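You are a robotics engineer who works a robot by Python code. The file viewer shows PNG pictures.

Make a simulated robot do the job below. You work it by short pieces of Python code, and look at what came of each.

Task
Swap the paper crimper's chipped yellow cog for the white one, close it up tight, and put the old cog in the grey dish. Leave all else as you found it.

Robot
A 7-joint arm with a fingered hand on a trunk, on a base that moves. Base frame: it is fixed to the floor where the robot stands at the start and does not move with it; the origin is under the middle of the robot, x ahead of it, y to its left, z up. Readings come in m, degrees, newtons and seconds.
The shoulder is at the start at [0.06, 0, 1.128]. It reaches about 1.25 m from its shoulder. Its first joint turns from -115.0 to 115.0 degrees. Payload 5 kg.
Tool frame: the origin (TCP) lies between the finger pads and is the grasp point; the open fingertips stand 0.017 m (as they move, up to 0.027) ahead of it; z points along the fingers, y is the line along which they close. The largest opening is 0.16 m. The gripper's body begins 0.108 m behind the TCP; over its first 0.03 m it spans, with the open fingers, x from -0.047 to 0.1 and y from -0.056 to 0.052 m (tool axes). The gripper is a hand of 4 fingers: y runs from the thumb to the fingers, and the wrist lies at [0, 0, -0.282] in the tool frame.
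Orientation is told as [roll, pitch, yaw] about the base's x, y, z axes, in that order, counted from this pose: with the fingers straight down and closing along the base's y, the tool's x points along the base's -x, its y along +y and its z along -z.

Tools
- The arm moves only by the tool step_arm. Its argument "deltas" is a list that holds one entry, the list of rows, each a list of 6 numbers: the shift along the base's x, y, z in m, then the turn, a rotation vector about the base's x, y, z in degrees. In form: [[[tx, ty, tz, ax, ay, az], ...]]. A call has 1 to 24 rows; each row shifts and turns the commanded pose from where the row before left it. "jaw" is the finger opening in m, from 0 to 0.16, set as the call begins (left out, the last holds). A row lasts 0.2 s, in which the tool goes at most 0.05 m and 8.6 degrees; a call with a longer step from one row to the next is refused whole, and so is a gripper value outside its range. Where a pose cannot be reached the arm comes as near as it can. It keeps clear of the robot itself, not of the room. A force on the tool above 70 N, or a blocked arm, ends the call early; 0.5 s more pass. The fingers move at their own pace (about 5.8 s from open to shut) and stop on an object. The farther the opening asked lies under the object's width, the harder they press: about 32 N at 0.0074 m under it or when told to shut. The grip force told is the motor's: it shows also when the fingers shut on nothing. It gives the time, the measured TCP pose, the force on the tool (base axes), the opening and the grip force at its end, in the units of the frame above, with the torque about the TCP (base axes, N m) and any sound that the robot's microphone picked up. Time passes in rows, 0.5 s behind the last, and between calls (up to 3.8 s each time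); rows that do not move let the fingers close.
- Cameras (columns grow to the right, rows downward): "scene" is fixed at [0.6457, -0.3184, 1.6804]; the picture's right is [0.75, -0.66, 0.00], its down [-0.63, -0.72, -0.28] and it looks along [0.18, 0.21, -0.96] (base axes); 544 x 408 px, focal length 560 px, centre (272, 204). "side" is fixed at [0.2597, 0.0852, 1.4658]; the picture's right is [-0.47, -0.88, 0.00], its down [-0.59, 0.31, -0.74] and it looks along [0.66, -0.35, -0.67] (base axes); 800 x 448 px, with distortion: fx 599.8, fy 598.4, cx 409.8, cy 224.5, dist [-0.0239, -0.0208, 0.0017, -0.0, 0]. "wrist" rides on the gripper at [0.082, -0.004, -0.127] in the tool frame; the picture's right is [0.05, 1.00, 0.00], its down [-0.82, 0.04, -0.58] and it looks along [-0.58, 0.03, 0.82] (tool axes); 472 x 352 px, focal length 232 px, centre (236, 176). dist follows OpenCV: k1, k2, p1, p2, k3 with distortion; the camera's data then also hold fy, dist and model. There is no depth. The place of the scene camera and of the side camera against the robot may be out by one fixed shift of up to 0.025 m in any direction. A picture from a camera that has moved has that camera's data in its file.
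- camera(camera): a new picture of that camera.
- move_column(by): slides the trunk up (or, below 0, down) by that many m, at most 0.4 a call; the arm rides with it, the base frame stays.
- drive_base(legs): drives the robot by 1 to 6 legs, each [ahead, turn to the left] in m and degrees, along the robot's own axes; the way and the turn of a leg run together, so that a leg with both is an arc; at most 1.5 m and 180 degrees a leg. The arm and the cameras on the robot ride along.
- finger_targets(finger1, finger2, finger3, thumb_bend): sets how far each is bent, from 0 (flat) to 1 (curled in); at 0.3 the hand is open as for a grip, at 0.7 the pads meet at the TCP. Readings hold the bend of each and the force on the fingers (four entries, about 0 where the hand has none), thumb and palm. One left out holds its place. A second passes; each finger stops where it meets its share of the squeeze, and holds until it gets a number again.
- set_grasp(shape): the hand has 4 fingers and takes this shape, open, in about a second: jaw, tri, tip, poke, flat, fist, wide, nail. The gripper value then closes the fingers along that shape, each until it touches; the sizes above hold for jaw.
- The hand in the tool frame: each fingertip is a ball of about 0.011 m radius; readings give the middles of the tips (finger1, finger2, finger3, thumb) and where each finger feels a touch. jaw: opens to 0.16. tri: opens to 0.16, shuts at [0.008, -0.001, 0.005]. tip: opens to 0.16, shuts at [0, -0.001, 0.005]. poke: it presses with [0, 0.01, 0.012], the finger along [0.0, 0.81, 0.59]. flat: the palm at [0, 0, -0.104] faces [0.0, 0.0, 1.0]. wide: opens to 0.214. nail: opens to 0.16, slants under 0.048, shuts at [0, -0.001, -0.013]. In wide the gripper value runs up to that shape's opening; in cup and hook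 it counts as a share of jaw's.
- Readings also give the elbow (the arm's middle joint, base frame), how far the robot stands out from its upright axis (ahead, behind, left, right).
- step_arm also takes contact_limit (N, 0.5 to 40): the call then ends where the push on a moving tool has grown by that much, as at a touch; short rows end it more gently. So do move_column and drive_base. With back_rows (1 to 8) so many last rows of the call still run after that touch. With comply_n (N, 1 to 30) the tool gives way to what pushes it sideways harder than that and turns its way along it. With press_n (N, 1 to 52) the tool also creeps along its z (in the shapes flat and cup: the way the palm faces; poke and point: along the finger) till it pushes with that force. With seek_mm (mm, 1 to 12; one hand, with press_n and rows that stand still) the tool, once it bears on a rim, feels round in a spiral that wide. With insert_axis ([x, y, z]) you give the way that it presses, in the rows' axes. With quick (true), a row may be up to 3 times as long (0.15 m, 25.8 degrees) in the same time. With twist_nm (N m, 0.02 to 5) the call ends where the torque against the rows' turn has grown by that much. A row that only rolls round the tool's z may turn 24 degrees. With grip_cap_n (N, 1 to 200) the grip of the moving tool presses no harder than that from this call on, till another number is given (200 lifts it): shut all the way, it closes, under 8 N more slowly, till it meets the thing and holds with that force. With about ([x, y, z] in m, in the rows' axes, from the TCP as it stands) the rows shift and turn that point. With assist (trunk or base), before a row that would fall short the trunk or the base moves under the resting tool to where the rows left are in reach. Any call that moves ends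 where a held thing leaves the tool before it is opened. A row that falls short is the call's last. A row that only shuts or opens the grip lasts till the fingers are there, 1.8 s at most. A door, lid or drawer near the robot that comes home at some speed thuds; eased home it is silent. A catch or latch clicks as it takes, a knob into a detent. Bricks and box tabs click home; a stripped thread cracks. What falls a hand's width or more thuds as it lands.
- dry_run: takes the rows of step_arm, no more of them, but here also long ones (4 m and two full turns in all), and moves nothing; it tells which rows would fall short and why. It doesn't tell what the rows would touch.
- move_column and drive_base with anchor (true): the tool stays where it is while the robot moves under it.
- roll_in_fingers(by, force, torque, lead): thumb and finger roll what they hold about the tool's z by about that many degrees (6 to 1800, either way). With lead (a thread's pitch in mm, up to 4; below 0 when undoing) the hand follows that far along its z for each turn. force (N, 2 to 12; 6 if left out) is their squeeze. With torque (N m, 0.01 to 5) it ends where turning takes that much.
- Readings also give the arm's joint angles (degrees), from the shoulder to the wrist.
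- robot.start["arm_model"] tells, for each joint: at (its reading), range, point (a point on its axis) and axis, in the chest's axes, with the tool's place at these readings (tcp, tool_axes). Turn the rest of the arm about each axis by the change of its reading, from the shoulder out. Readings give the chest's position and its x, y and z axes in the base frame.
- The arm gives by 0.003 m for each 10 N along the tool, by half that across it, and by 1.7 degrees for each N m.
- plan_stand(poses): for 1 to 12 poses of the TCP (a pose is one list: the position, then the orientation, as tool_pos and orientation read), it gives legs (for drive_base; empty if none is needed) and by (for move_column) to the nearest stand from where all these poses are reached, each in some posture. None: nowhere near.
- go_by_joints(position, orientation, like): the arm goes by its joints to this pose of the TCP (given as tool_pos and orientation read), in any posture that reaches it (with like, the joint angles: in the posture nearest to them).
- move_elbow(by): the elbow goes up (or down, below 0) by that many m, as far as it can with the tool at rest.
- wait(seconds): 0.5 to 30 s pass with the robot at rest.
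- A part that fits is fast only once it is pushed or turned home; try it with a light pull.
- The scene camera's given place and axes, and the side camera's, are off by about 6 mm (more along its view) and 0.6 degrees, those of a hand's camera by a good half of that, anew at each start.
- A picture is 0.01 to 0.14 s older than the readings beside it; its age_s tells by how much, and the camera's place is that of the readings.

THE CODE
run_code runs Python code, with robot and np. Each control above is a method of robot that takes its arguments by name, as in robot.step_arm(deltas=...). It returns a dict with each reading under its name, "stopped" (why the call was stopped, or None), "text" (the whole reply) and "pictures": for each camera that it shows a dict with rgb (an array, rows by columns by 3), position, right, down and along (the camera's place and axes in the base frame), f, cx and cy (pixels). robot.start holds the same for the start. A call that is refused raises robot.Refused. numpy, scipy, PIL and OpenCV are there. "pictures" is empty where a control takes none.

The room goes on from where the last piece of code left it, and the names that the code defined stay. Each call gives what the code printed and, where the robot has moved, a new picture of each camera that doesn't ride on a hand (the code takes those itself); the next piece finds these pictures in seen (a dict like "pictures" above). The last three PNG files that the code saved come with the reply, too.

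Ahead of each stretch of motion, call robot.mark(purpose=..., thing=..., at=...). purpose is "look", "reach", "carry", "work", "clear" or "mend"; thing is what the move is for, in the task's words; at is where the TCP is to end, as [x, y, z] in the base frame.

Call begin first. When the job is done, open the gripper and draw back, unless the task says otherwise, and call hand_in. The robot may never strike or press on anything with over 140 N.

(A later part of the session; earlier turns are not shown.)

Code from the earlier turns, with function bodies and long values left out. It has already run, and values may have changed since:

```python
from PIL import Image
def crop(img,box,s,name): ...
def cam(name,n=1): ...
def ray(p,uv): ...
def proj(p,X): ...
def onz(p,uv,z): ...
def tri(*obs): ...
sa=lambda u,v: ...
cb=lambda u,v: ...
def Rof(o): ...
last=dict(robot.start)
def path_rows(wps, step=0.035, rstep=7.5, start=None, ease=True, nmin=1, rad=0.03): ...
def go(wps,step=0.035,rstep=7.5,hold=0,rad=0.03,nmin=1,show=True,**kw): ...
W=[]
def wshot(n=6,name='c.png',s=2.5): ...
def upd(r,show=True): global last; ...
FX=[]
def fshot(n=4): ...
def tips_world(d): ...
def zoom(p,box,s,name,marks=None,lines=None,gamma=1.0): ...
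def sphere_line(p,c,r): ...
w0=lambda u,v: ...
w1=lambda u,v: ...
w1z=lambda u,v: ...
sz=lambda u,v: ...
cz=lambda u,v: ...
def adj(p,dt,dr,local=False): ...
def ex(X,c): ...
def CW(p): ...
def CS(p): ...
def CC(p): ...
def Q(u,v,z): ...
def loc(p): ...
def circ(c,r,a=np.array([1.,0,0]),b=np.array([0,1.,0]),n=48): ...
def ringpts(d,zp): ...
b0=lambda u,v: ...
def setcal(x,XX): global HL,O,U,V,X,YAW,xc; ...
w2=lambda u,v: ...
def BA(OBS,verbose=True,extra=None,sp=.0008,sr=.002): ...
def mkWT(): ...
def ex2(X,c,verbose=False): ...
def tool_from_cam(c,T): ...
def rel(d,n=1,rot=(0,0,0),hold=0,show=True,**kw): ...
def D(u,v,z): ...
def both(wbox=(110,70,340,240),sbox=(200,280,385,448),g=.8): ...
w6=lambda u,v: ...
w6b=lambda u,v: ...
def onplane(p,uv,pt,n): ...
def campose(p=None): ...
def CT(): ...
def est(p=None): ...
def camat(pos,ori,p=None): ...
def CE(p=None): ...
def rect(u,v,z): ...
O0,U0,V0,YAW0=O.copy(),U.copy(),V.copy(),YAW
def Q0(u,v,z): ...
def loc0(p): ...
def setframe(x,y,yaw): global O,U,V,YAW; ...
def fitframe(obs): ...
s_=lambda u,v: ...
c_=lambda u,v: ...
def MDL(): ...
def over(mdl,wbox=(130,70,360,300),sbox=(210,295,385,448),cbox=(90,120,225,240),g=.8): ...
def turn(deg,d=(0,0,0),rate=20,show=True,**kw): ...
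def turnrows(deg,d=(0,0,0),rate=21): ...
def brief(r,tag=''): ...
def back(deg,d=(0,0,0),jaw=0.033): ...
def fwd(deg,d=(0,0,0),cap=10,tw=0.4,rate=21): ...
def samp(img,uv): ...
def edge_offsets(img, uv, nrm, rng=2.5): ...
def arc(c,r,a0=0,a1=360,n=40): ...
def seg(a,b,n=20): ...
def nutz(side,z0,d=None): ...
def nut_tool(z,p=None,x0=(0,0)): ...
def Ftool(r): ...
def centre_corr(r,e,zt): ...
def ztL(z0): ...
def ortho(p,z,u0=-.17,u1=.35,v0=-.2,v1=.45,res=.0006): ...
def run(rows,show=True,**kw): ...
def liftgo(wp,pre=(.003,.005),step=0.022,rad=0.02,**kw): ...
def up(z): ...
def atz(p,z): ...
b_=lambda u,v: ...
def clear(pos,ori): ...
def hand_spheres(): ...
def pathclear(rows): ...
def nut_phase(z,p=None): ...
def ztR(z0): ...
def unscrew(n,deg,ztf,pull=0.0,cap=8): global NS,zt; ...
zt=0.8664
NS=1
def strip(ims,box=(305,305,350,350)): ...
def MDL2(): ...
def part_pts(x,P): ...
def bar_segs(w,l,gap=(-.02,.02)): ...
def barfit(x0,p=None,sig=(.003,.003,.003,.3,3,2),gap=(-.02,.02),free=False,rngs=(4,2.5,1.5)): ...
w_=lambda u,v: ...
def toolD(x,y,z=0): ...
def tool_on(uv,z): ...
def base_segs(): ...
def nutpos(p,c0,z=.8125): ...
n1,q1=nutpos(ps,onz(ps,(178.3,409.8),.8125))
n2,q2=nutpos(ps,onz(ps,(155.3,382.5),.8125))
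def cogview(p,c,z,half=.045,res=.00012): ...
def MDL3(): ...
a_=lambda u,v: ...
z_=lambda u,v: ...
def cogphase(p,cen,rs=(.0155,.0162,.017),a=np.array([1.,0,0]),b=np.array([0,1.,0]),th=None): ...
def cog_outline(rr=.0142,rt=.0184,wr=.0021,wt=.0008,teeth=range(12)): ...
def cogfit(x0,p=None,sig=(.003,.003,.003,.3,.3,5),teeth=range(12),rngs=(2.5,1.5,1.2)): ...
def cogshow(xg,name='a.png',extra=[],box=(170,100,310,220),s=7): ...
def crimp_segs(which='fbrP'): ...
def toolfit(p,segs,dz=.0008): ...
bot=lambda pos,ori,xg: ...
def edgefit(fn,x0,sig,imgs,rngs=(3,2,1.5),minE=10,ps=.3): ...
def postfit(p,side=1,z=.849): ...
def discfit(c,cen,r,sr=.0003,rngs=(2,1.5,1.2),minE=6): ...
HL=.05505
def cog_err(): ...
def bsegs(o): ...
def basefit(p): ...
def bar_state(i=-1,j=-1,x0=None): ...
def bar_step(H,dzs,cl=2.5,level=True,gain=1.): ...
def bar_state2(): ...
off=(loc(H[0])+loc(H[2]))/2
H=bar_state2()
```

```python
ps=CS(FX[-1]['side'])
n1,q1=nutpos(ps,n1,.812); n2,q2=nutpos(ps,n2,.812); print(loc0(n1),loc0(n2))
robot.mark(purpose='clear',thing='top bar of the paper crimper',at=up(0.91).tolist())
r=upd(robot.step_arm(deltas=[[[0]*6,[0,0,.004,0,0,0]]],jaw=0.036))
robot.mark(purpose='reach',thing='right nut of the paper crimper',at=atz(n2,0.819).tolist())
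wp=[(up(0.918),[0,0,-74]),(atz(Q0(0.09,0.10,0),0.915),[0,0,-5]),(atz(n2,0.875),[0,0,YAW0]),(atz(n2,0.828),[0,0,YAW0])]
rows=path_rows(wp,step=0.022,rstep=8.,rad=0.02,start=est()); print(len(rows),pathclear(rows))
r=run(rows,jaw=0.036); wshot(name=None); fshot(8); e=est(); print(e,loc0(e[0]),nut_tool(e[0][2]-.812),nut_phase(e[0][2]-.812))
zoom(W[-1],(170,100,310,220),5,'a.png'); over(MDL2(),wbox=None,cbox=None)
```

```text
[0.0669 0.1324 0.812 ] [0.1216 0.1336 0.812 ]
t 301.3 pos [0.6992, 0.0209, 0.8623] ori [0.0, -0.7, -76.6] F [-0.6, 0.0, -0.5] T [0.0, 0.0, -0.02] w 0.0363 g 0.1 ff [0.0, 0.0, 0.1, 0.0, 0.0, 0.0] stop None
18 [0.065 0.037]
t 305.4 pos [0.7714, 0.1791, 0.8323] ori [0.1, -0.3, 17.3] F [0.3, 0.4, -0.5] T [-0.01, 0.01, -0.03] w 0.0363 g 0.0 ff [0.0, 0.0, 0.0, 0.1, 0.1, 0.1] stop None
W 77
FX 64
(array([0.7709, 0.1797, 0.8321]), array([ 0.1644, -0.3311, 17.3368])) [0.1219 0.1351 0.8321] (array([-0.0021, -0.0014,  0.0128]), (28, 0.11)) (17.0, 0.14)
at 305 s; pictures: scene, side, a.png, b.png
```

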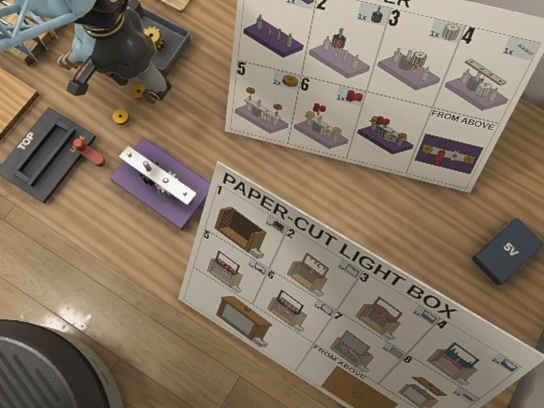

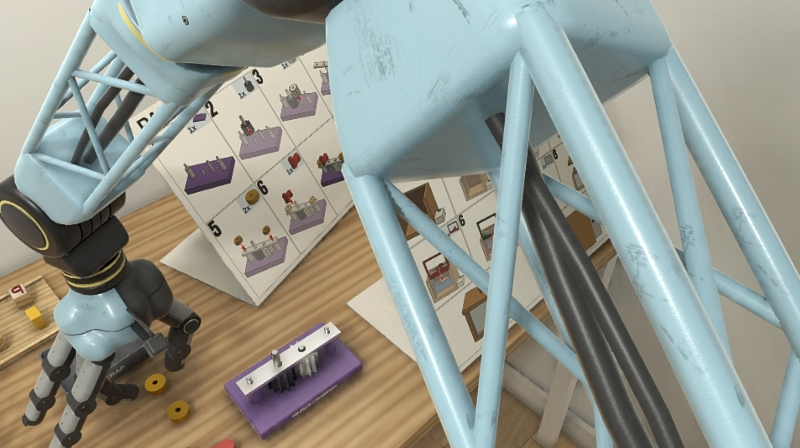

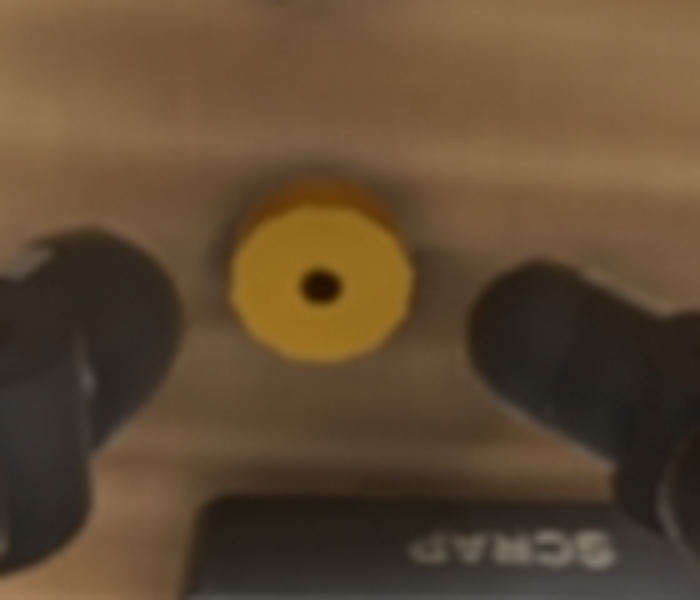

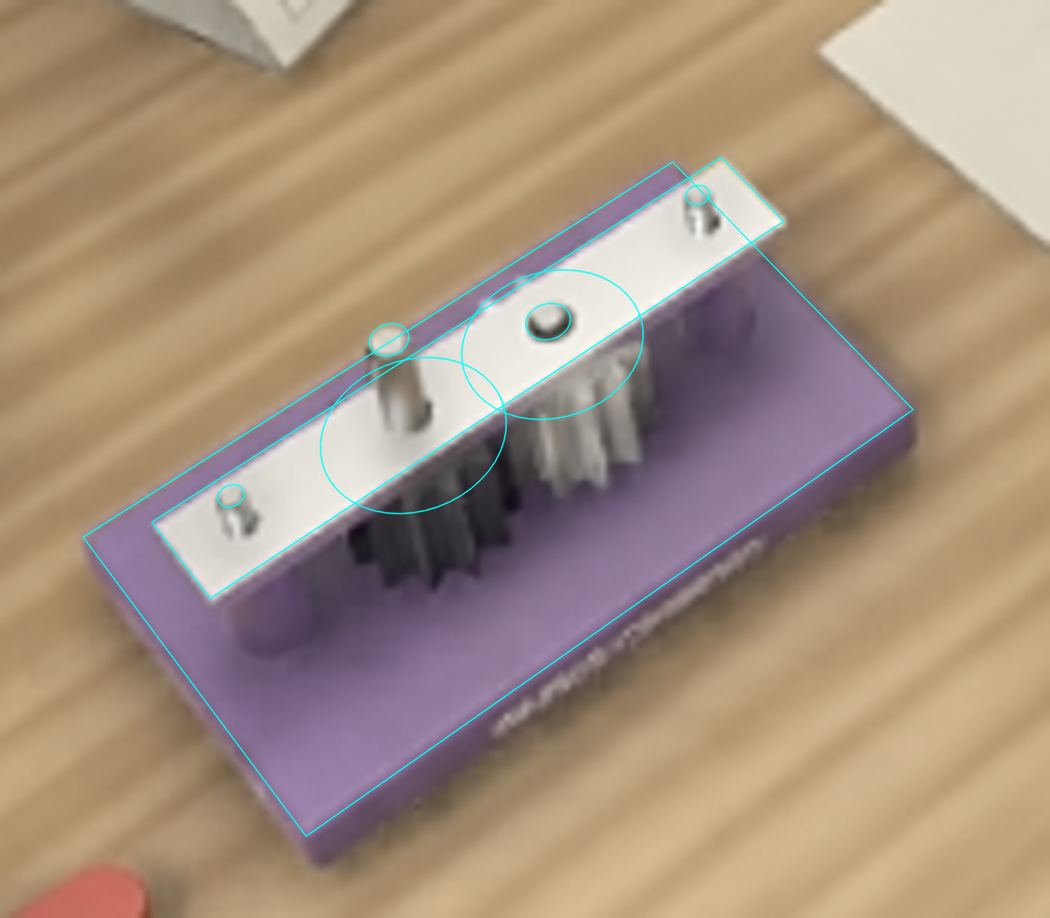

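```python
def pick_nut():
    e=est(); x,q=nut_tool(e[0][2]-.8115); d=toolD(x[0],x[1]+.0004)*.7; dz=0.8187-e[0][2]
    r=upd(robot.step_arm(deltas=[[[d[0],d[1],dz*.4,-e[1][0],-e[1][1],0]]+[[0,0,dz*k,0,0,0] for k in (.3,.18,.12)]],contact_limit=2,jaw=0.033))
    wshot(name=None); e=est(); x,q=nut_tool(e[0][2]-.8115); print(e,x,q)
    d=toolD(x[0],x[1]+.0004)*.8; d[2]=0 if r['stopped'] else np.clip(.8187-e[0][2],-.002,0)
    if np.linalg.norm(d)<.0008: d*=0
    r=upd(robot.step_arm(deltas=[[[*d,0,0,0]]+[[0]*6]*3],jaw=0.0,grip_cap_n=8))
    wshot(name=None); e=est(); print(e,nut_tool(e[0][2]-.8115),r['fingertips']); zoom(W[-1],(190,120,280,200),8,'a.png')
pick_nut()
```

```text
t 307.1 pos [0.7732, 0.1784, 0.8187] ori [-0.2, 0.2, 17.3] F [0.7, -0.9, 0.6] T [-0.07, 0.0, 0.0] w 0.0333 g 0.0 ff [0.0, 0.0, 0.0, 0.0, 0.6, 0.1] stop stopped in row 4: the force on the tool changed by as much as was asked; the commanded pose now lies on the row's line, as far along as the tool got
    {'touch': [None, None, None, [-0.0047, -0.033, 0.0188]], 'stopped in row 4': "the force on the tool changed by as much as was asked; the commanded pose now lies on the row's line, as far along as the tool got"}
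W 78
(array([0.7727, 0.1792, 0.8184]), array([-0.1566,  0.1829, 17.2521])) [-0.0004 -0.001   0.0129] (28, 0.12)
t 309.2 pos [0.7732, 0.1784, 0.8186] ori [-0.1, 0.2, 17.3] F [0.4, -0.5, -0.2] T [-0.06, 0.0, 0.02] w 0.0221 g 8.2 ff [0.0, 7.4, 0.1, 0.0, 7.5, 0.1] stop None
    {'mean force': [0.14, -0.28, 1.01], 'touch': [None, [0.0003, 0.0125, 0.0057], None, [0.0006, -0.0146, 0.0065]]}
W 79
(array([0.7727, 0.1792, 0.8183]), array([-0.0901,  0.187 , 17.2512])) (array([-0.0005, -0.0013,  0.0128]), (28, 0.15)) [[0.0294, 0.0997, 0.0017], [0.0004, 0.0198, 0.0056], [-0.0294, 0.1045, 0.0016], [-0.0004, -0.0235, 0.0036]]
at 309 s; pictures: scene, side, a.png
```

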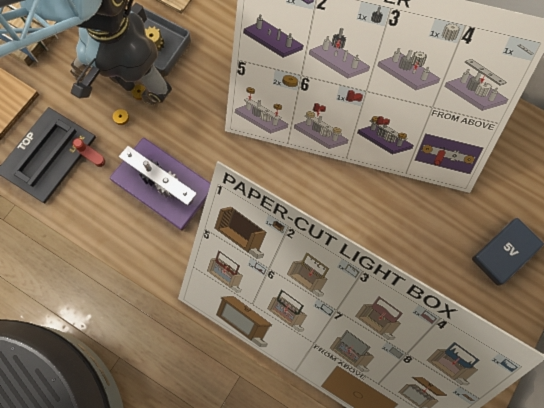

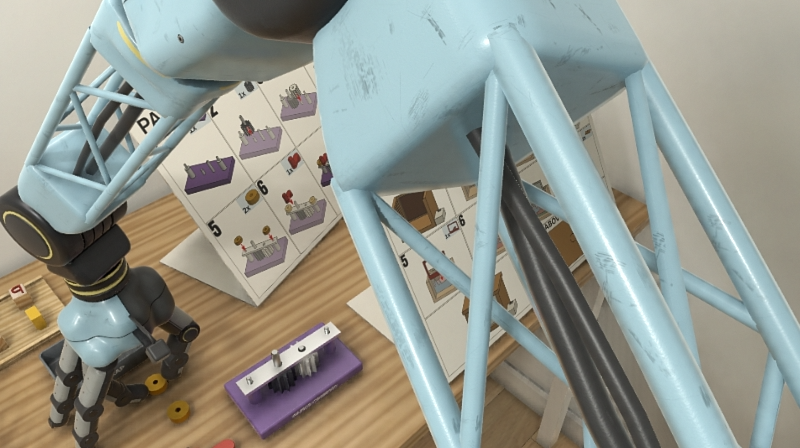

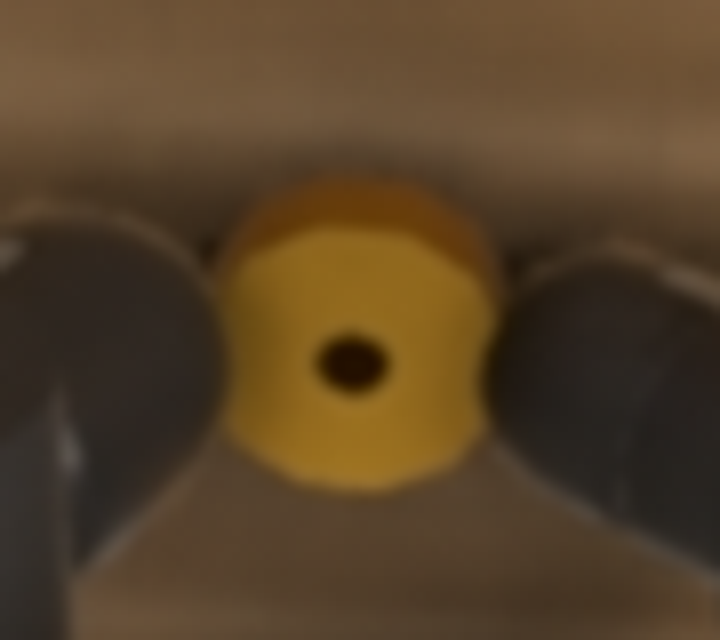

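```python
robot.mark(purpose='carry',thing='right nut onto its stud',at=Q(0,-HL,0.876).tolist())
ON=[0,0,-38]; tg=Q(0,-HL,0)-Rof(ON)@np.array([-.0005,-.001,0])
wp=[(up(0.905),[0,0,10]),(Q0(0.03,0.0,0.915),[0,0,-35]),(atz(tg,0.912),ON),(atz(tg,0.887),ON)]
print(pathclear(path_rows(wp,step=.02,start=est())))
r=liftgo(wp,pre=(.002,.005))
wshot(8,name=None); fshot(8); e=est(); print(e,loc(e[0]),nut_tool(.0068))
Image.fromarray(np.hstack([zoom(W[i],(190,120,280,200),8,None,gamma=.8) for i in (79,-1)])).save('c.png')
over(MDL2(),cbox=None,sbox=(280,270,385,380))
```

```text
[0.012 0.053]
t 313.4 pos [0.714, -0.0331, 0.8881] ori [0.0, 0.1, -38.2] F [-0.1, -0.4, -1.5] T [-0.04, 0.0, -0.02] w 0.0221 g 7.4 ff [0.0, 7.1, 0.1, 0.0, 6.6, 0.0] stop None
    {'touch': [None, [-0.0003, 0.0114, 0.006], None, [0.0004, -0.0146, 0.0074]]}
W 80
FX 65
(array([ 0.7149, -0.0329,  0.8879]), array([  0.042 ,   0.0473, -38.152 ])) [ 0.002  -0.0547  0.8879] (array([-0.0003, -0.0011,  0.0128]), (26, 0.2))
at 313 s; pictures: scene, side, c.png, a.png, b.png
```

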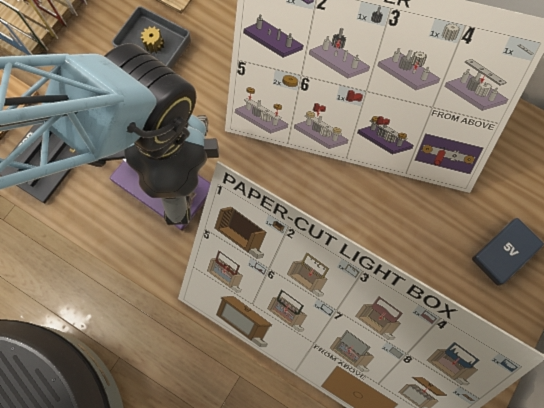

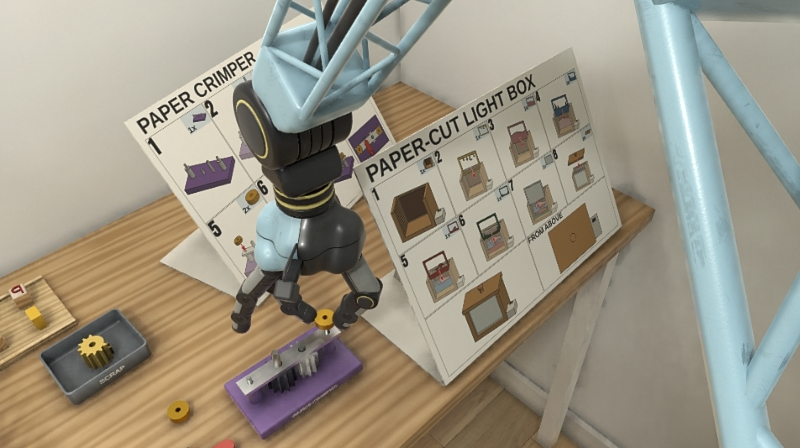

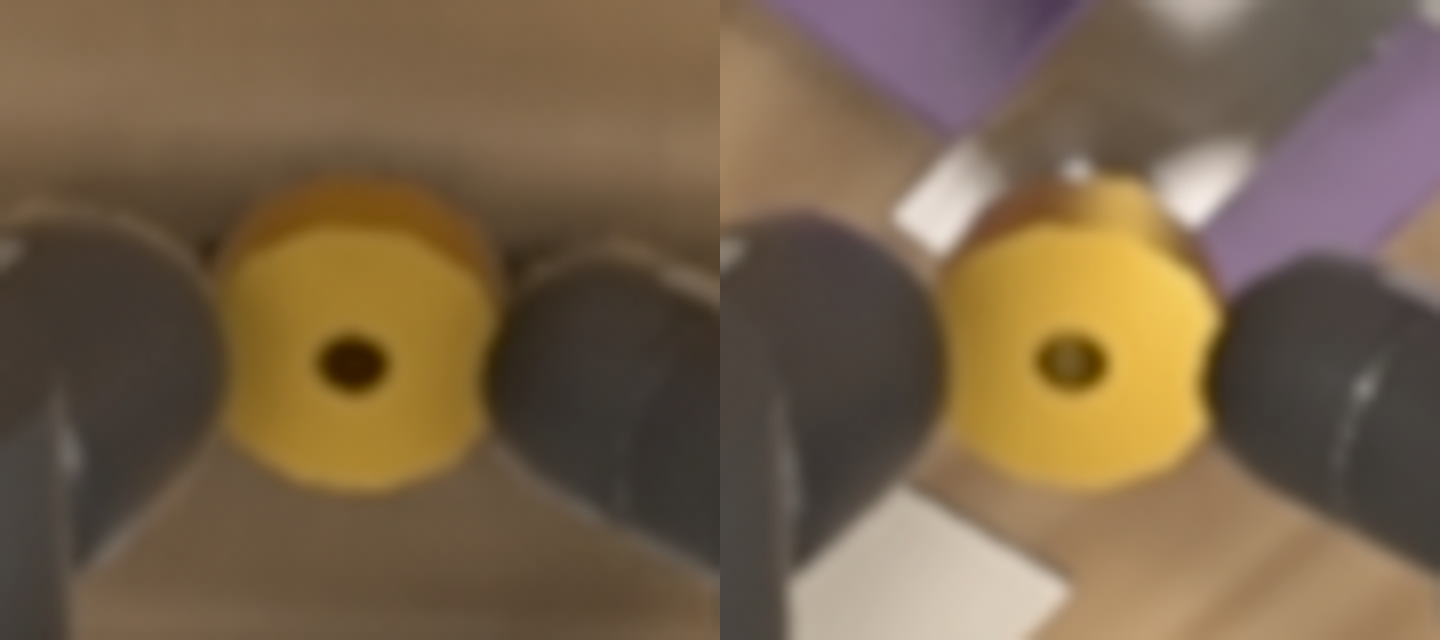

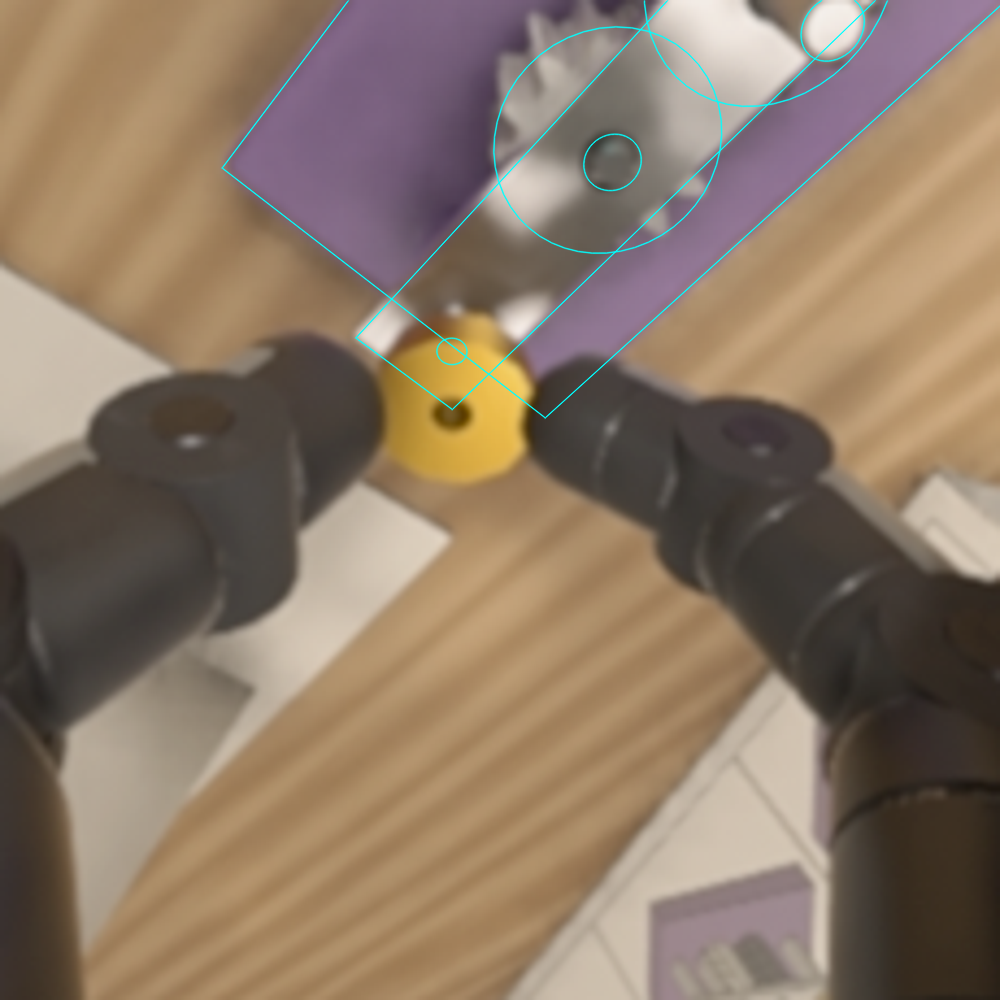

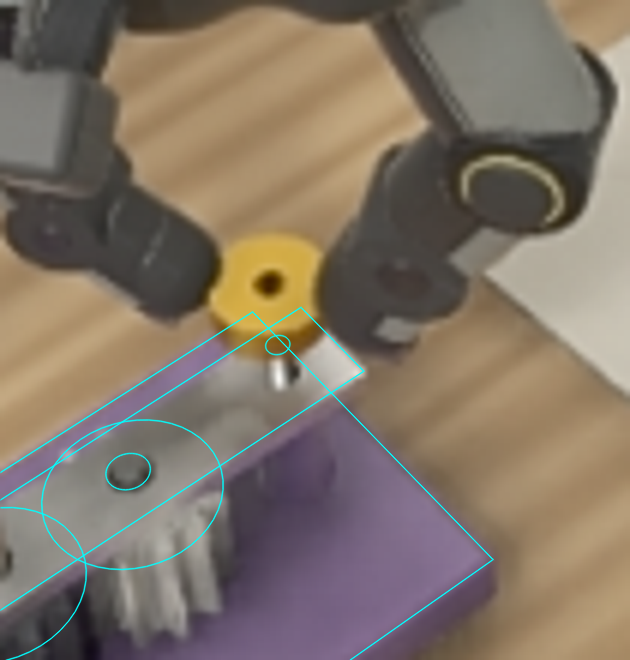

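```python
def segsR(): return [seg(Q(.0433,-.07,.8155),Q(.0433,-.045,.8155),20),seg(Q(.004,-.074,.8155),Q(.04,-.074,.8155),25),seg(Q(-.0448,-.05,.8155),Q(-.0448,.02,.8155),30)]
def segfit(p,S):
    pos,ori=est(p)
    f=lambda x:[('w',proj(camat(pos+[x[0],x[1],0],ori),s)) for s in S]
    x,q=edgefit(f,[0,0],[.01,.01],{'w':p['rgb']},rngs=(3.5,2,1.5)); return pos+[x[0],x[1],0],ori,q
zs=[.8668,.8671,.8674,.8676,.8678,.8681,.8684,.8685,.8689,.8691,.8694]; B_=[]
for i,z in zip(range(30,41),zs):
    pos,ori,q=segfit(W[i],segsR()); zz=pos[2]-z+.0004; x,_=nut_tool(zz,W[i]); B_.append(loc(pos+Rof(ori)@np.r_[x[:2],zz]))
B_=np.array(B_); print(B_.mean(0),B_.std(0)); REF=B_.mean(0)
def nut_state(S,zz=.007):
    pos,ori,q=segfit(W[-1],S); x,_=nut_tool(zz); n=pos+Rof(ori)@np.r_[x[:2],zz]
    h,qh=discfit(CS(FX[-1]['side']),n,.0028); print('nut',loc(n),'inhand',x,'side',loc(h),q); l=loc(n); return D(REF[0]-l[0],REF[1]-l[1],0),n[2]
d,zn=nut_state(segsR()); print(d)
r=upd(robot.step_arm(deltas=[[[d[0]*.8,d[1]*.8,-.003,0,0,0],[0,0,-.002,0,0,0]]],contact_limit=2.5))
wshot(name=None); fshot(); d,zn=nut_state(segsR()); print(d)
```

```text
[ 0.0014 -0.0535  0.8677] [0.0003 0.0011 0.0008]
nut [ 0.0012 -0.0557  0.8809] inhand [-0.0004 -0.0011  0.0128] side [ 0.0018 -0.0562  0.8809] (28, 0.17)
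[-0.0003  0.0022  0.    ]
t 314.2 pos [0.7138, -0.0307, 0.8836] ori [0.0, 0.0, -38.2] F [0.5, -0.2, -0.1] T [0.01, 0.02, 0.01] w 0.0221 g 8.5 ff [0.0, 7.1, 0.0, 0.1, 6.6, 0.0] stop None
    {'touch': [None, [-0.0005, 0.0119, 0.0058], None, [0.0001, -0.014, 0.0063]]}
W 81
FX 66
nut [ 0.0012 -0.0547  0.8764] inhand [-0.0004 -0.0011  0.0128] side [ 0.0001 -0.054   0.8764] (29, 0.15)
[-0.0001  0.0013  0.    ]
at 314 s; pictures: scene, side
```

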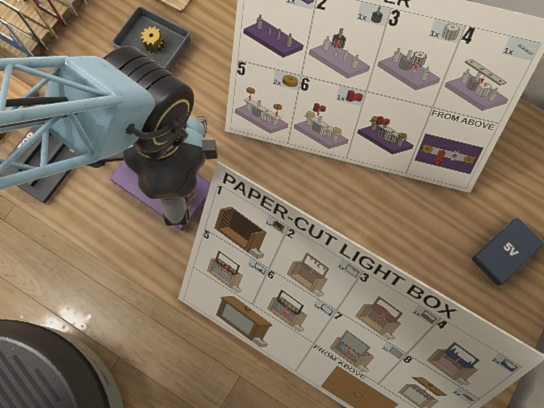

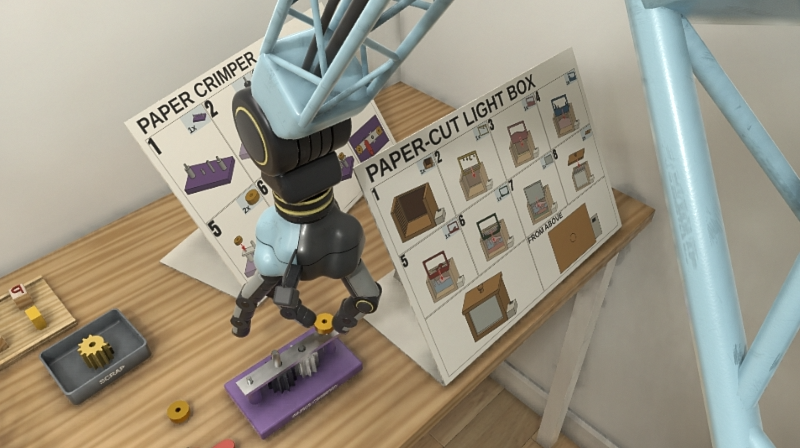

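```python
def chroma(rgb):
    a=rgb.astype(float)+3; return (500*(a[...,2]-a[...,1])/a.sum(-1))[...,None]
def segfit(p,S):
    pos,ori=est(p)
    f=lambda x:[('w',proj(camat(pos+[x[0],x[1],0],ori),s)) for s in S]
    x,q=edgefit(f,[0,0],[.01,.01],{'w':chroma(p['rgb'])},rngs=(4,2.5,2)); return pos+[x[0],x[1],0],ori,q
B_=[];B2=[]
for i,z in zip(range(30,41),zs):
    pos,ori,q=segfit(W[i],segsR()); zz=pos[2]-z+.0004; x,_=nut_tool(zz,W[i]); n=pos+Rof(ori)@np.r_[x[:2],zz]; B_.append(loc(n))
B_=np.array(B_); print(B_.mean(0),B_.std(0)); REF=B_.mean(0)
def side_nut(n,d=None):
    p=CS((d or FX[-1])['side'])
    x,q=edgefit(lambda x:[('s',proj(p,arc([x[0],x[1],n[2]],.0127,-60,10))),('s',proj(p,arc([x[0],x[1],n[2]],.0127,100,200)))],n[:2],[.005,.005],{'s':p['rgb']},rngs=(2,1.5)); return np.r_[x,n[2]]
print('side ref',np.mean([loc(side_nut(Q(0,-HL,z-.0004),FX[j])) for j,z in zip(range(26,37),zs)],0))
def nut_state(S,zz=.007,i=-1):
    pos,ori,q=segfit(W[i],S); x,_=nut_tool(zz,W[i]); n=pos+Rof(ori)@np.r_[x[:2],zz]
    l=loc(n); print('nut',l,'err',(l-REF)[:2],'inhand',x,'side',loc(side_nut(n,FX[i])),q); return D(REF[0]-l[0],REF[1]-l[1],0),n[2]
nut_state(segsR(),i=-2); d,zn=nut_state(segsR()); print(d)
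```

```text
[ 0.0004 -0.0554  0.8677] [0.0003 0.0015 0.0008]
side ref [ 0.0005 -0.0549  0.8677]
nut [ 0.0012 -0.0606  0.8809] err [ 0.0008 -0.0053] inhand [-0.0004 -0.0011  0.0128] side [ 0.0018 -0.0562  0.8809] (46, 0.17)
nut [ 0.0002 -0.0537  0.8764] err [-0.0002  0.0016] inhand [-0.0004 -0.0011  0.0128] side [ 0.0003 -0.0538  0.8764] (38, 0.11)
[ 0.0006 -0.0015  0.    ]
at 314 s; pictures: none, as the robot has not moved
```

```python
ims=[]
for i in (33,-2,-1):
    p=CE(W[i]); q=dict(p); q['rgb']=np.repeat(np.clip(chroma(p['rgb'])*1.5+128,0,255),3,2).astype(np.uint8)
    ims.append(np.vstack([zoom(x,(150,30,370,200),2.6,None,lines=[proj(p,s) for s in segsR()]) for x in (p,q)]))
Image.fromarray(np.hstack(ims)).save('a.png')
```

```text
at 314 s; pictures: a.png
```

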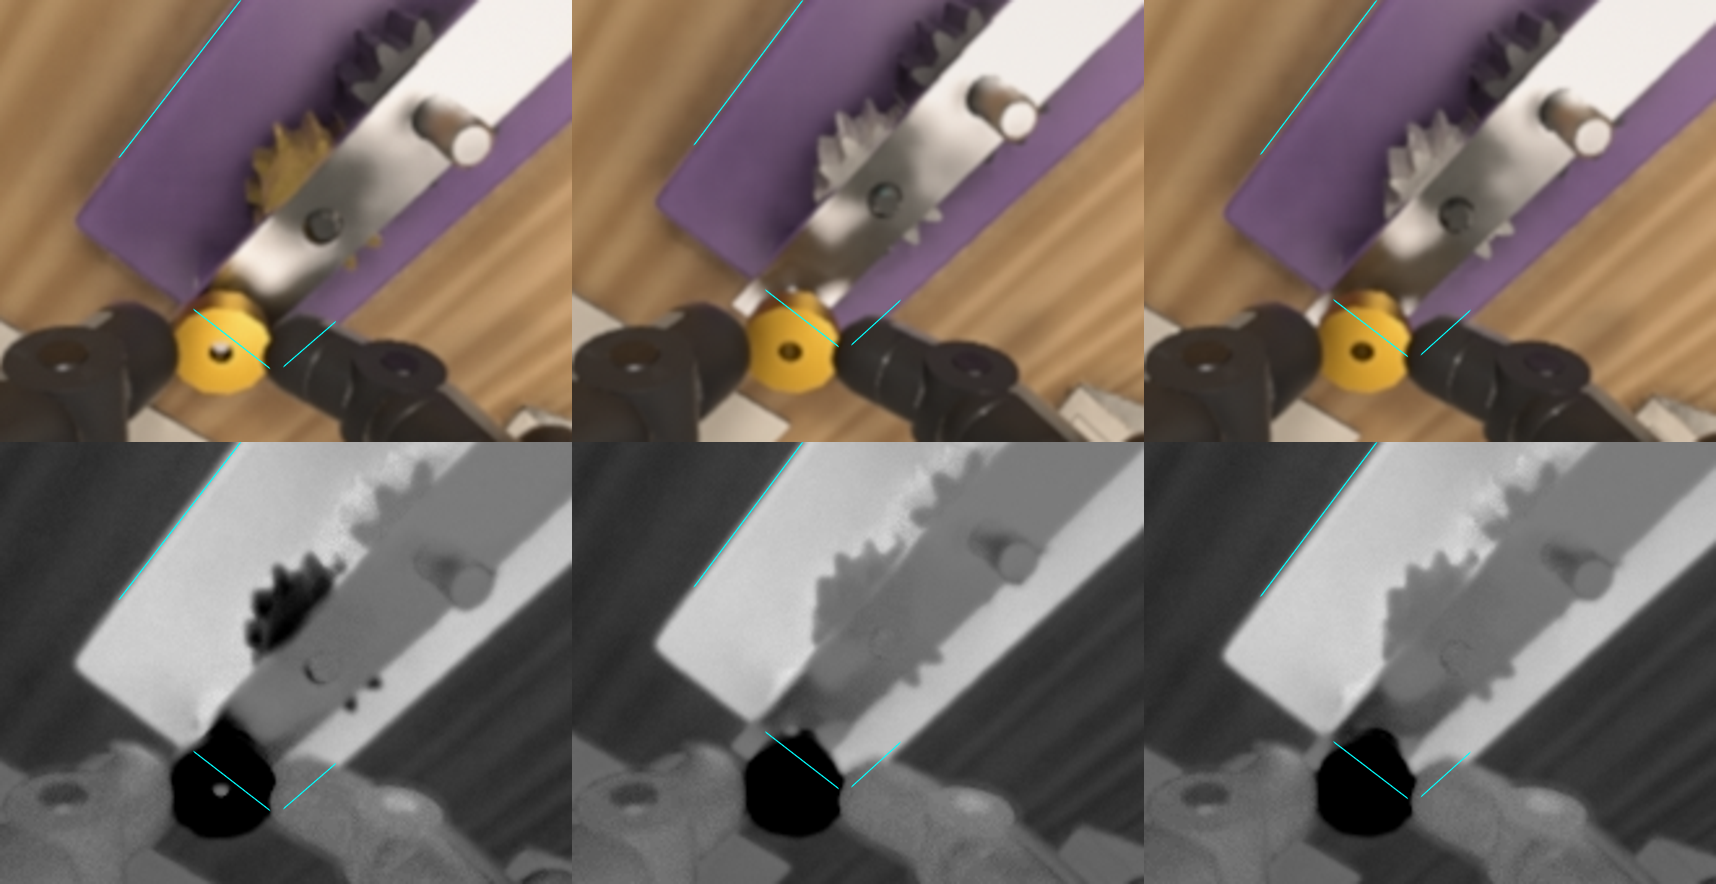

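```python
def segsR(): return [seg(Q(.0433,-.035,.8155),Q(.0433,.03,.8155),30),seg(Q(-.04,-.074,.8155),Q(-.006,-.074,.8155),25),seg(Q(-.0448,-.068,.8155),Q(-.0448,.0,.8155),30)]
B_=[]
for i,z in zip(range(30,41),zs):
    pos,ori,q=segfit(W[i],segsR()); zz=pos[2]-z+.0004; x,_=nut_tool(zz,W[i]); n=pos+Rof(ori)@np.r_[x[:2],zz]; B_.append(loc(n))
B_=np.array(B_); print(B_.mean(0),B_.std(0)); REF=B_.mean(0)
nut_state(segsR(),i=-2); d,zn=nut_state(segsR()); print(d)
def align(S,ztop,tol=.00045,n=4):
    d,zn=nut_state(S)
    for k in range(n):
        if np.linalg.norm(d)<tol and zn<ztop+.0015: break
        dz=float(np.clip(ztop-zn,-.003,0))
        r=upd(robot.step_arm(deltas=[[[d[0]*.85,d[1]*.85,dz,0,0,0]]],contact_limit=2.5))
        wshot(name=None); fshot(); d,zn=nut_state(S)
        if r['stopped']: break
    return d,zn
if B_.std(0)[:2].max()<.0005: d,zn=align(segsR(),.8752)
```

```text
[ 0.0001 -0.0536  0.8677] [0.0004 0.0001 0.0008]
nut [ 0.0011 -0.0546  0.8809] err [ 0.001 -0.001] inhand [-0.0004 -0.0011  0.0128] side [ 0.0019 -0.0561  0.8809] (85, 0.25)
nut [-0.0014 -0.0524  0.8764] err [-0.0015  0.0012] inhand [-0.0004 -0.0011  0.0128] side [ 0.0003 -0.0538  0.8764] (56, 0.09)
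[ 0.0017 -0.0008  0.    ]
nut [-0.0014 -0.0524  0.8764] err [-0.0015  0.0012] inhand [-0.0004 -0.0011  0.0128] side [ 0.0003 -0.0538  0.8764] (56, 0.09)
t 314.8 pos [0.7143, -0.0317, 0.8824] ori [0.0, 0.0, -38.2] F [0.3, 0.5, -0.1] T [0.02, -0.01, 0.0] w 0.0221 g 8.0 ff [0.0, 7.0, 0.0, 0.1, 6.6, 0.0] stop None
    {'touch': [None, [0.0006, 0.0122, 0.0058], None, [0.0, -0.0141, 0.0074]]}
W 82
FX 67
nut [ 0.0017 -0.054   0.8748] err [ 0.0016 -0.0004] inhand [-0.0002 -0.0011  0.0126] side [ 0.0016 -0.0553  0.8748] (61, 0.17)
t 315.5 pos [0.7124, -0.0317, 0.8802] ori [0.0, 0.0, -38.2] F [0.3, 0.2, -0.4] T [0.0, -0.01, -0.01] w 0.0221 g 7.9 ff [0.0, 7.1, 0.0, 0.1, 6.5, 0.0] stop None
    {'touch': [None, [0.0002, 0.012, 0.0061], None, [0.0003, -0.0144, 0.0073]]}
W 83
FX 68
nut [-0.0001 -0.0539  0.8739] err [-0.0002 -0.0003] inhand [-0.0004 -0.0012  0.0128] side [ 0.0002 -0.0552  0.8739] (74, 0.14)
at 316 s; pictures: scene, side
```

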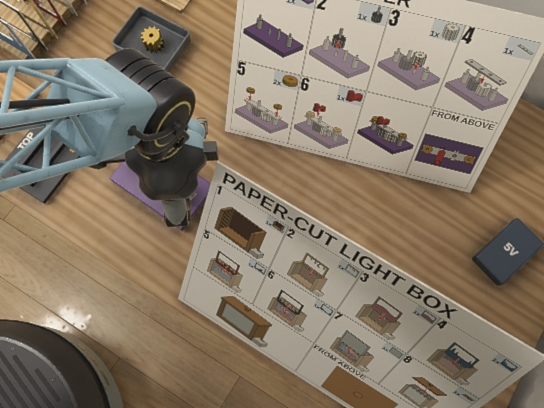

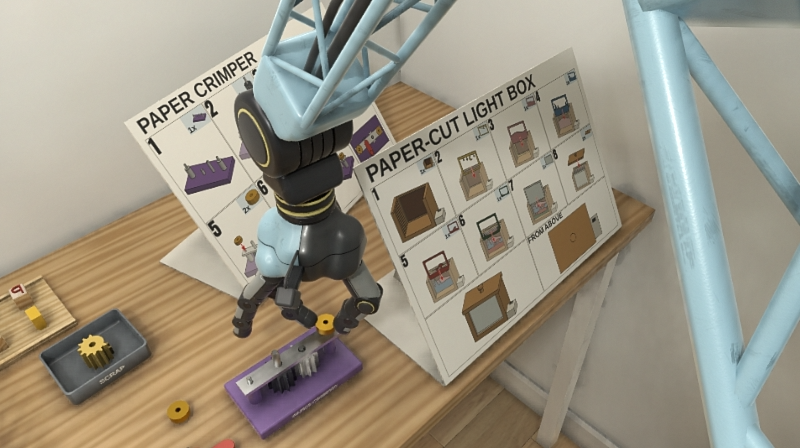

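```python
r=upd(robot.step_arm(deltas=[[[0.0001,0.0002,-.002,0,0,0],[0,0,-.002,0,0,0],[0,0,-.0015,0,0,0]]],contact_limit=3))
wshot(name=None); fshot(); d,zn=nut_state(segsR()); print(nutz(-1,.8695))
def nutview(box=(305,300,350,345)): Image.fromarray(np.hstack([zoom(W[-1],(190,120,280,210),7,None,gamma=.8),zoom(FX[-1]['side'],box,14,None,gamma=.8)])).save('a.png')
nutview()
```

```text
t 317.1 pos [0.7127, -0.0315, 0.8765] ori [0.0, 0.0, -38.2] F [1.7, -2.7, -1.1] T [-0.02, 0.02, 0.0] w 0.0222 g 7.8 ff [0.0, 6.5, 0.0, 0.0, 7.1, 0.1] stop stopped in row 3: the force on the tool changed by as much as was asked; the commanded pose now lies on the row's line, as far along as the tool got
    {'touch': [None, [-0.0005, 0.0114, 0.0075], None, [-0.0005, -0.0127, 0.0077]], 'stopped in row 3': "the force on the tool changed by as much as was asked; the commanded pose now lies on the row's line, as far along as the tool got"}
W 84
FX 69
nut [ 0.0002 -0.0535  0.8693] err [0.0001 0.0001] inhand [-0.0008 -0.0012  0.0128] side [ 0.0002 -0.0549  0.8693] (76, 0.19)
(array([0.8696, 0.0002, 0.0127]), (74, 0.12))
at 317 s; pictures: scene, side, a.png
```

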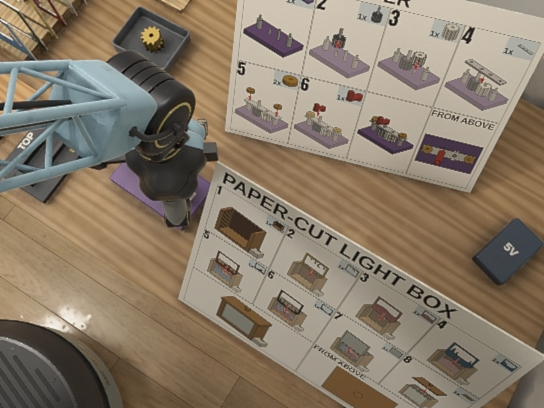

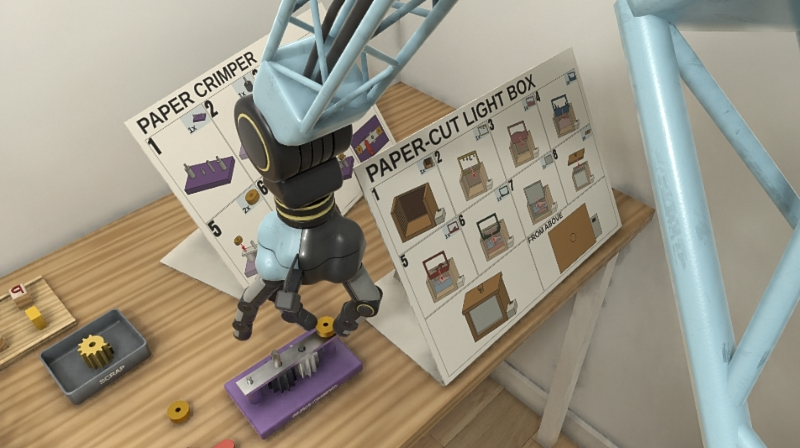

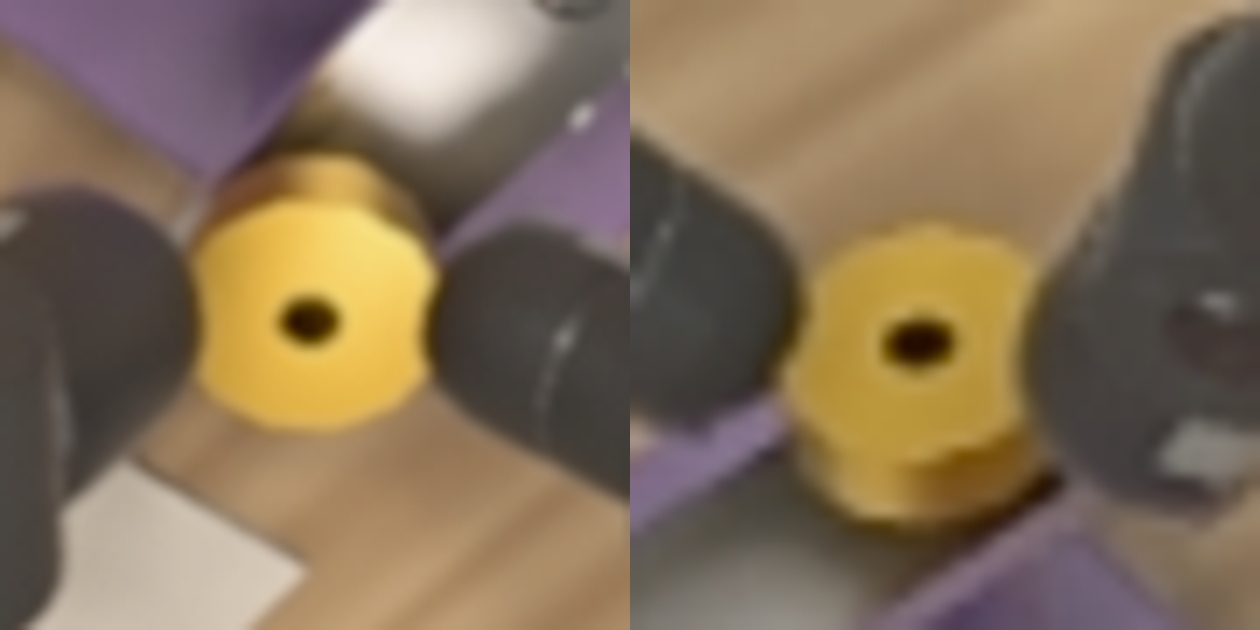

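```python
robot.mark(purpose='work',thing='right nut of the paper crimper',at=Q(0,-HL,0.873).tolist())
ab=toolD(-.0004,-.001)
rows=[[.0003,-.0004,-.0006,0,0,-4]]+[[0,0,-.00003,0,0,-86/11]]*11
r=upd(robot.step_arm(deltas=[rows],about=ab.tolist(),twist_nm=0.2))
wshot(name=None); print(nut_tool(.007),nut_phase(.007,W[-2]),nut_phase(.007))
zoom(W[-1],(190,120,280,210),7,'a.png',gamma=.8);
```

```text
t 320.0 pos [0.7142, -0.0326, 0.8764] ori [0.0, -0.1, -128.1] F [-0.3, -1.1, -0.8] T [0.01, -0.01, 0.05] w 0.0224 g 8.3 ff [0.1, 6.6, 0.0, 0.0, 6.2, 0.0] stop None
    {'touch': [None, [-0.0003, 0.0113, 0.0071], None, [0.0, -0.0129, 0.0073]]}
W 85
(array([-0.0002, -0.0009,  0.0126]), (28, 0.2)) (16.1, 0.14) (15.8, 0.11)
at 320 s; pictures: scene, side, a.png
```

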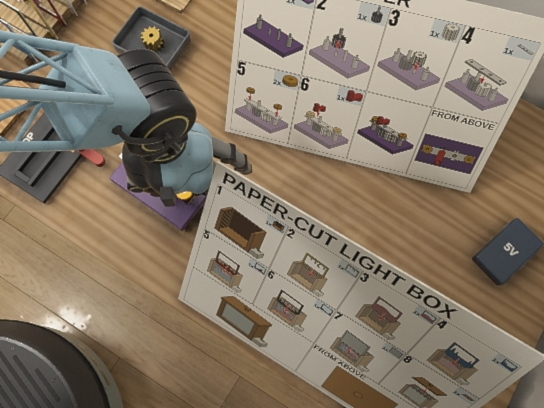

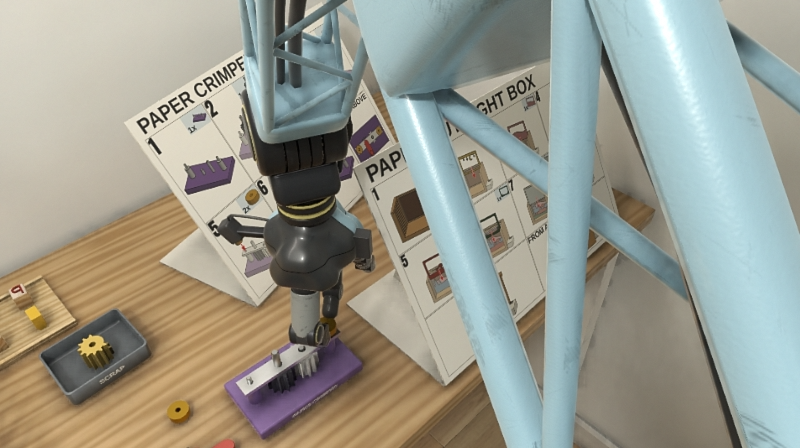

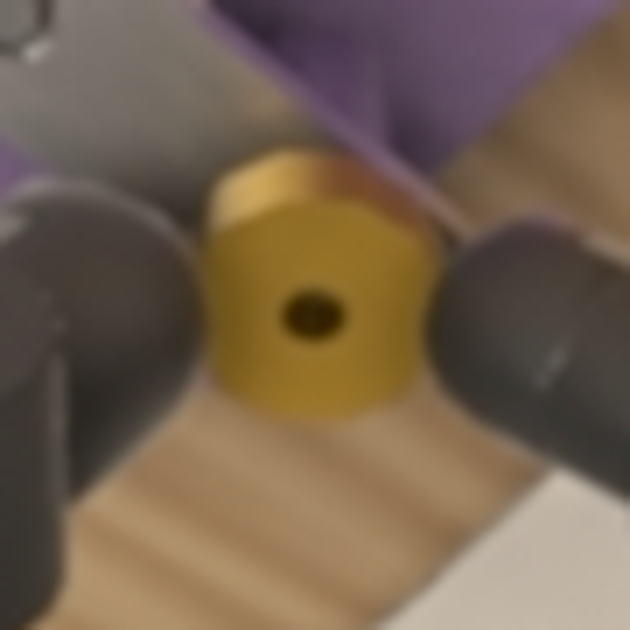

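```python
def screw(n,deg,ztf,cap=8,tw=0.15,rate=21,zmin=None):
    global zt,NS
    ims=[]
    for k in range(n):
        r=last; e=est()[0]; corr,x=centre_corr(r,e,zt); corr*=.5; corr[2]=np.clip(.7*(max(0.8728,zt+0.004)-e[2]+0.0003*r['contact_force'][2]),-.0025,.001)
        r=back(deg,corr)
        if r['stopped']: break
        wshot(3,name=None); fshot(3); ims.append(zoom(W[-1],(190,120,280,200),3,None))
        zt,q=ztf(zt-.0002); e=est()[0]; print('   after stroke',NS,'nut top',round(zt,4),q,'tool',loc(e),nut_tool(e[2]-zt+.001),nut_phase(e[2]-zt+.001))
        if zmin and zt<zmin: break
        corr,x=centre_corr(r,e,zt); corr*=.5; corr[2]=np.clip(.3*(max(0.8728,zt+0.004)-e[2]),-.001,.0005)-.0002
        rows=[[0]*6]+turnrows(-deg,corr,rate)
        r=upd(robot.step_arm(deltas=[rows],jaw=0.0,grip_cap_n=cap,twist_nm=tw),False); brief(r,'turn'); NS+=1
        wshot(3,name=None)
        if r['stopped'] or r.get('heard'): break
    return ims
zt=.8693; NS=1
ims=screw(3,90,ztR); strip(ims)
```

```text
back t 322.7 p [0.7139, -0.034, 0.8739] yaw -38.0 F [-0.2, 0.6, 0.6] Tz 0.01 w 0.0336 ff 0.1 0.1 idle 0.1 0.0 tch []  
W 86
FX 70
   after stroke 1 nut top 0.8693 (77, 0.07) tool [ 0.0012 -0.0561  0.8744] (array([0.0002, 0.0004, 0.0129]), (28, 0.15)) (14.9, 0.15)
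turn t 325.4 p [0.7128, -0.0331, 0.8735] yaw -128.2 F [-0.1, -2.0, 0.5] Tz 0.03 w 0.0219 ff 7.6 6.5 idle 0.0 0.1 tch [[0.0008, 0.0122, 0.006], [0.0003, -0.0132, 0.005]]  
W 87
back t 328.1 p [0.7146, -0.0327, 0.8733] yaw -37.8 F [-0.5, -0.3, -0.4] Tz 0.01 w 0.0322 ff 0.0 0.0 idle 0.1 0.1 tch []  
W 88
FX 71
   after stroke 2 nut top 0.869 (79, 0.07) tool [ 0.0022 -0.0546  0.8728] (array([ 0.0007, -0.0011,  0.0128]), (28, 0.12)) (12.8, 0.14)
turn t 330.7 p [0.7136, -0.033, 0.874] yaw -128.1 F [-1.7, -1.0, 0.9] Tz 0.08 w 0.0187 ff 8.6 9.9 idle 0.1 0.0 tch [[-0.0005, 0.0131, 0.0056], [0.0021, -0.016, 0.0094]]  
W 89
back t 333.6 p [0.713, -0.0307, 0.8718] yaw -37.7 F [0.4, 0.3, 0.6] Tz -0.01 w 0.0353 ff 0.0 0.0 idle 0.0 0.0 tch []  
W 90
FX 72
   after stroke 3 nut top 0.8688 (80, 0.08) tool [ 0.0006 -0.0533  0.8714] (array([-0.0005, -0.0007,  0.0128]), (28, 0.11)) (12.1, 0.12)
turn t 336.3 p [0.7132, -0.0336, 0.8726] yaw -127.8 F [-0.1, -1.1, 0.6] Tz 0.05 w 0.022 ff 6.5 6.2 idle 0.0 0.1 tch [[-0.0006, 0.0127, 0.006], [0.0011, -0.0133, 0.0048]]  
W 91
at 336 s; pictures: scene, side, a.png
```

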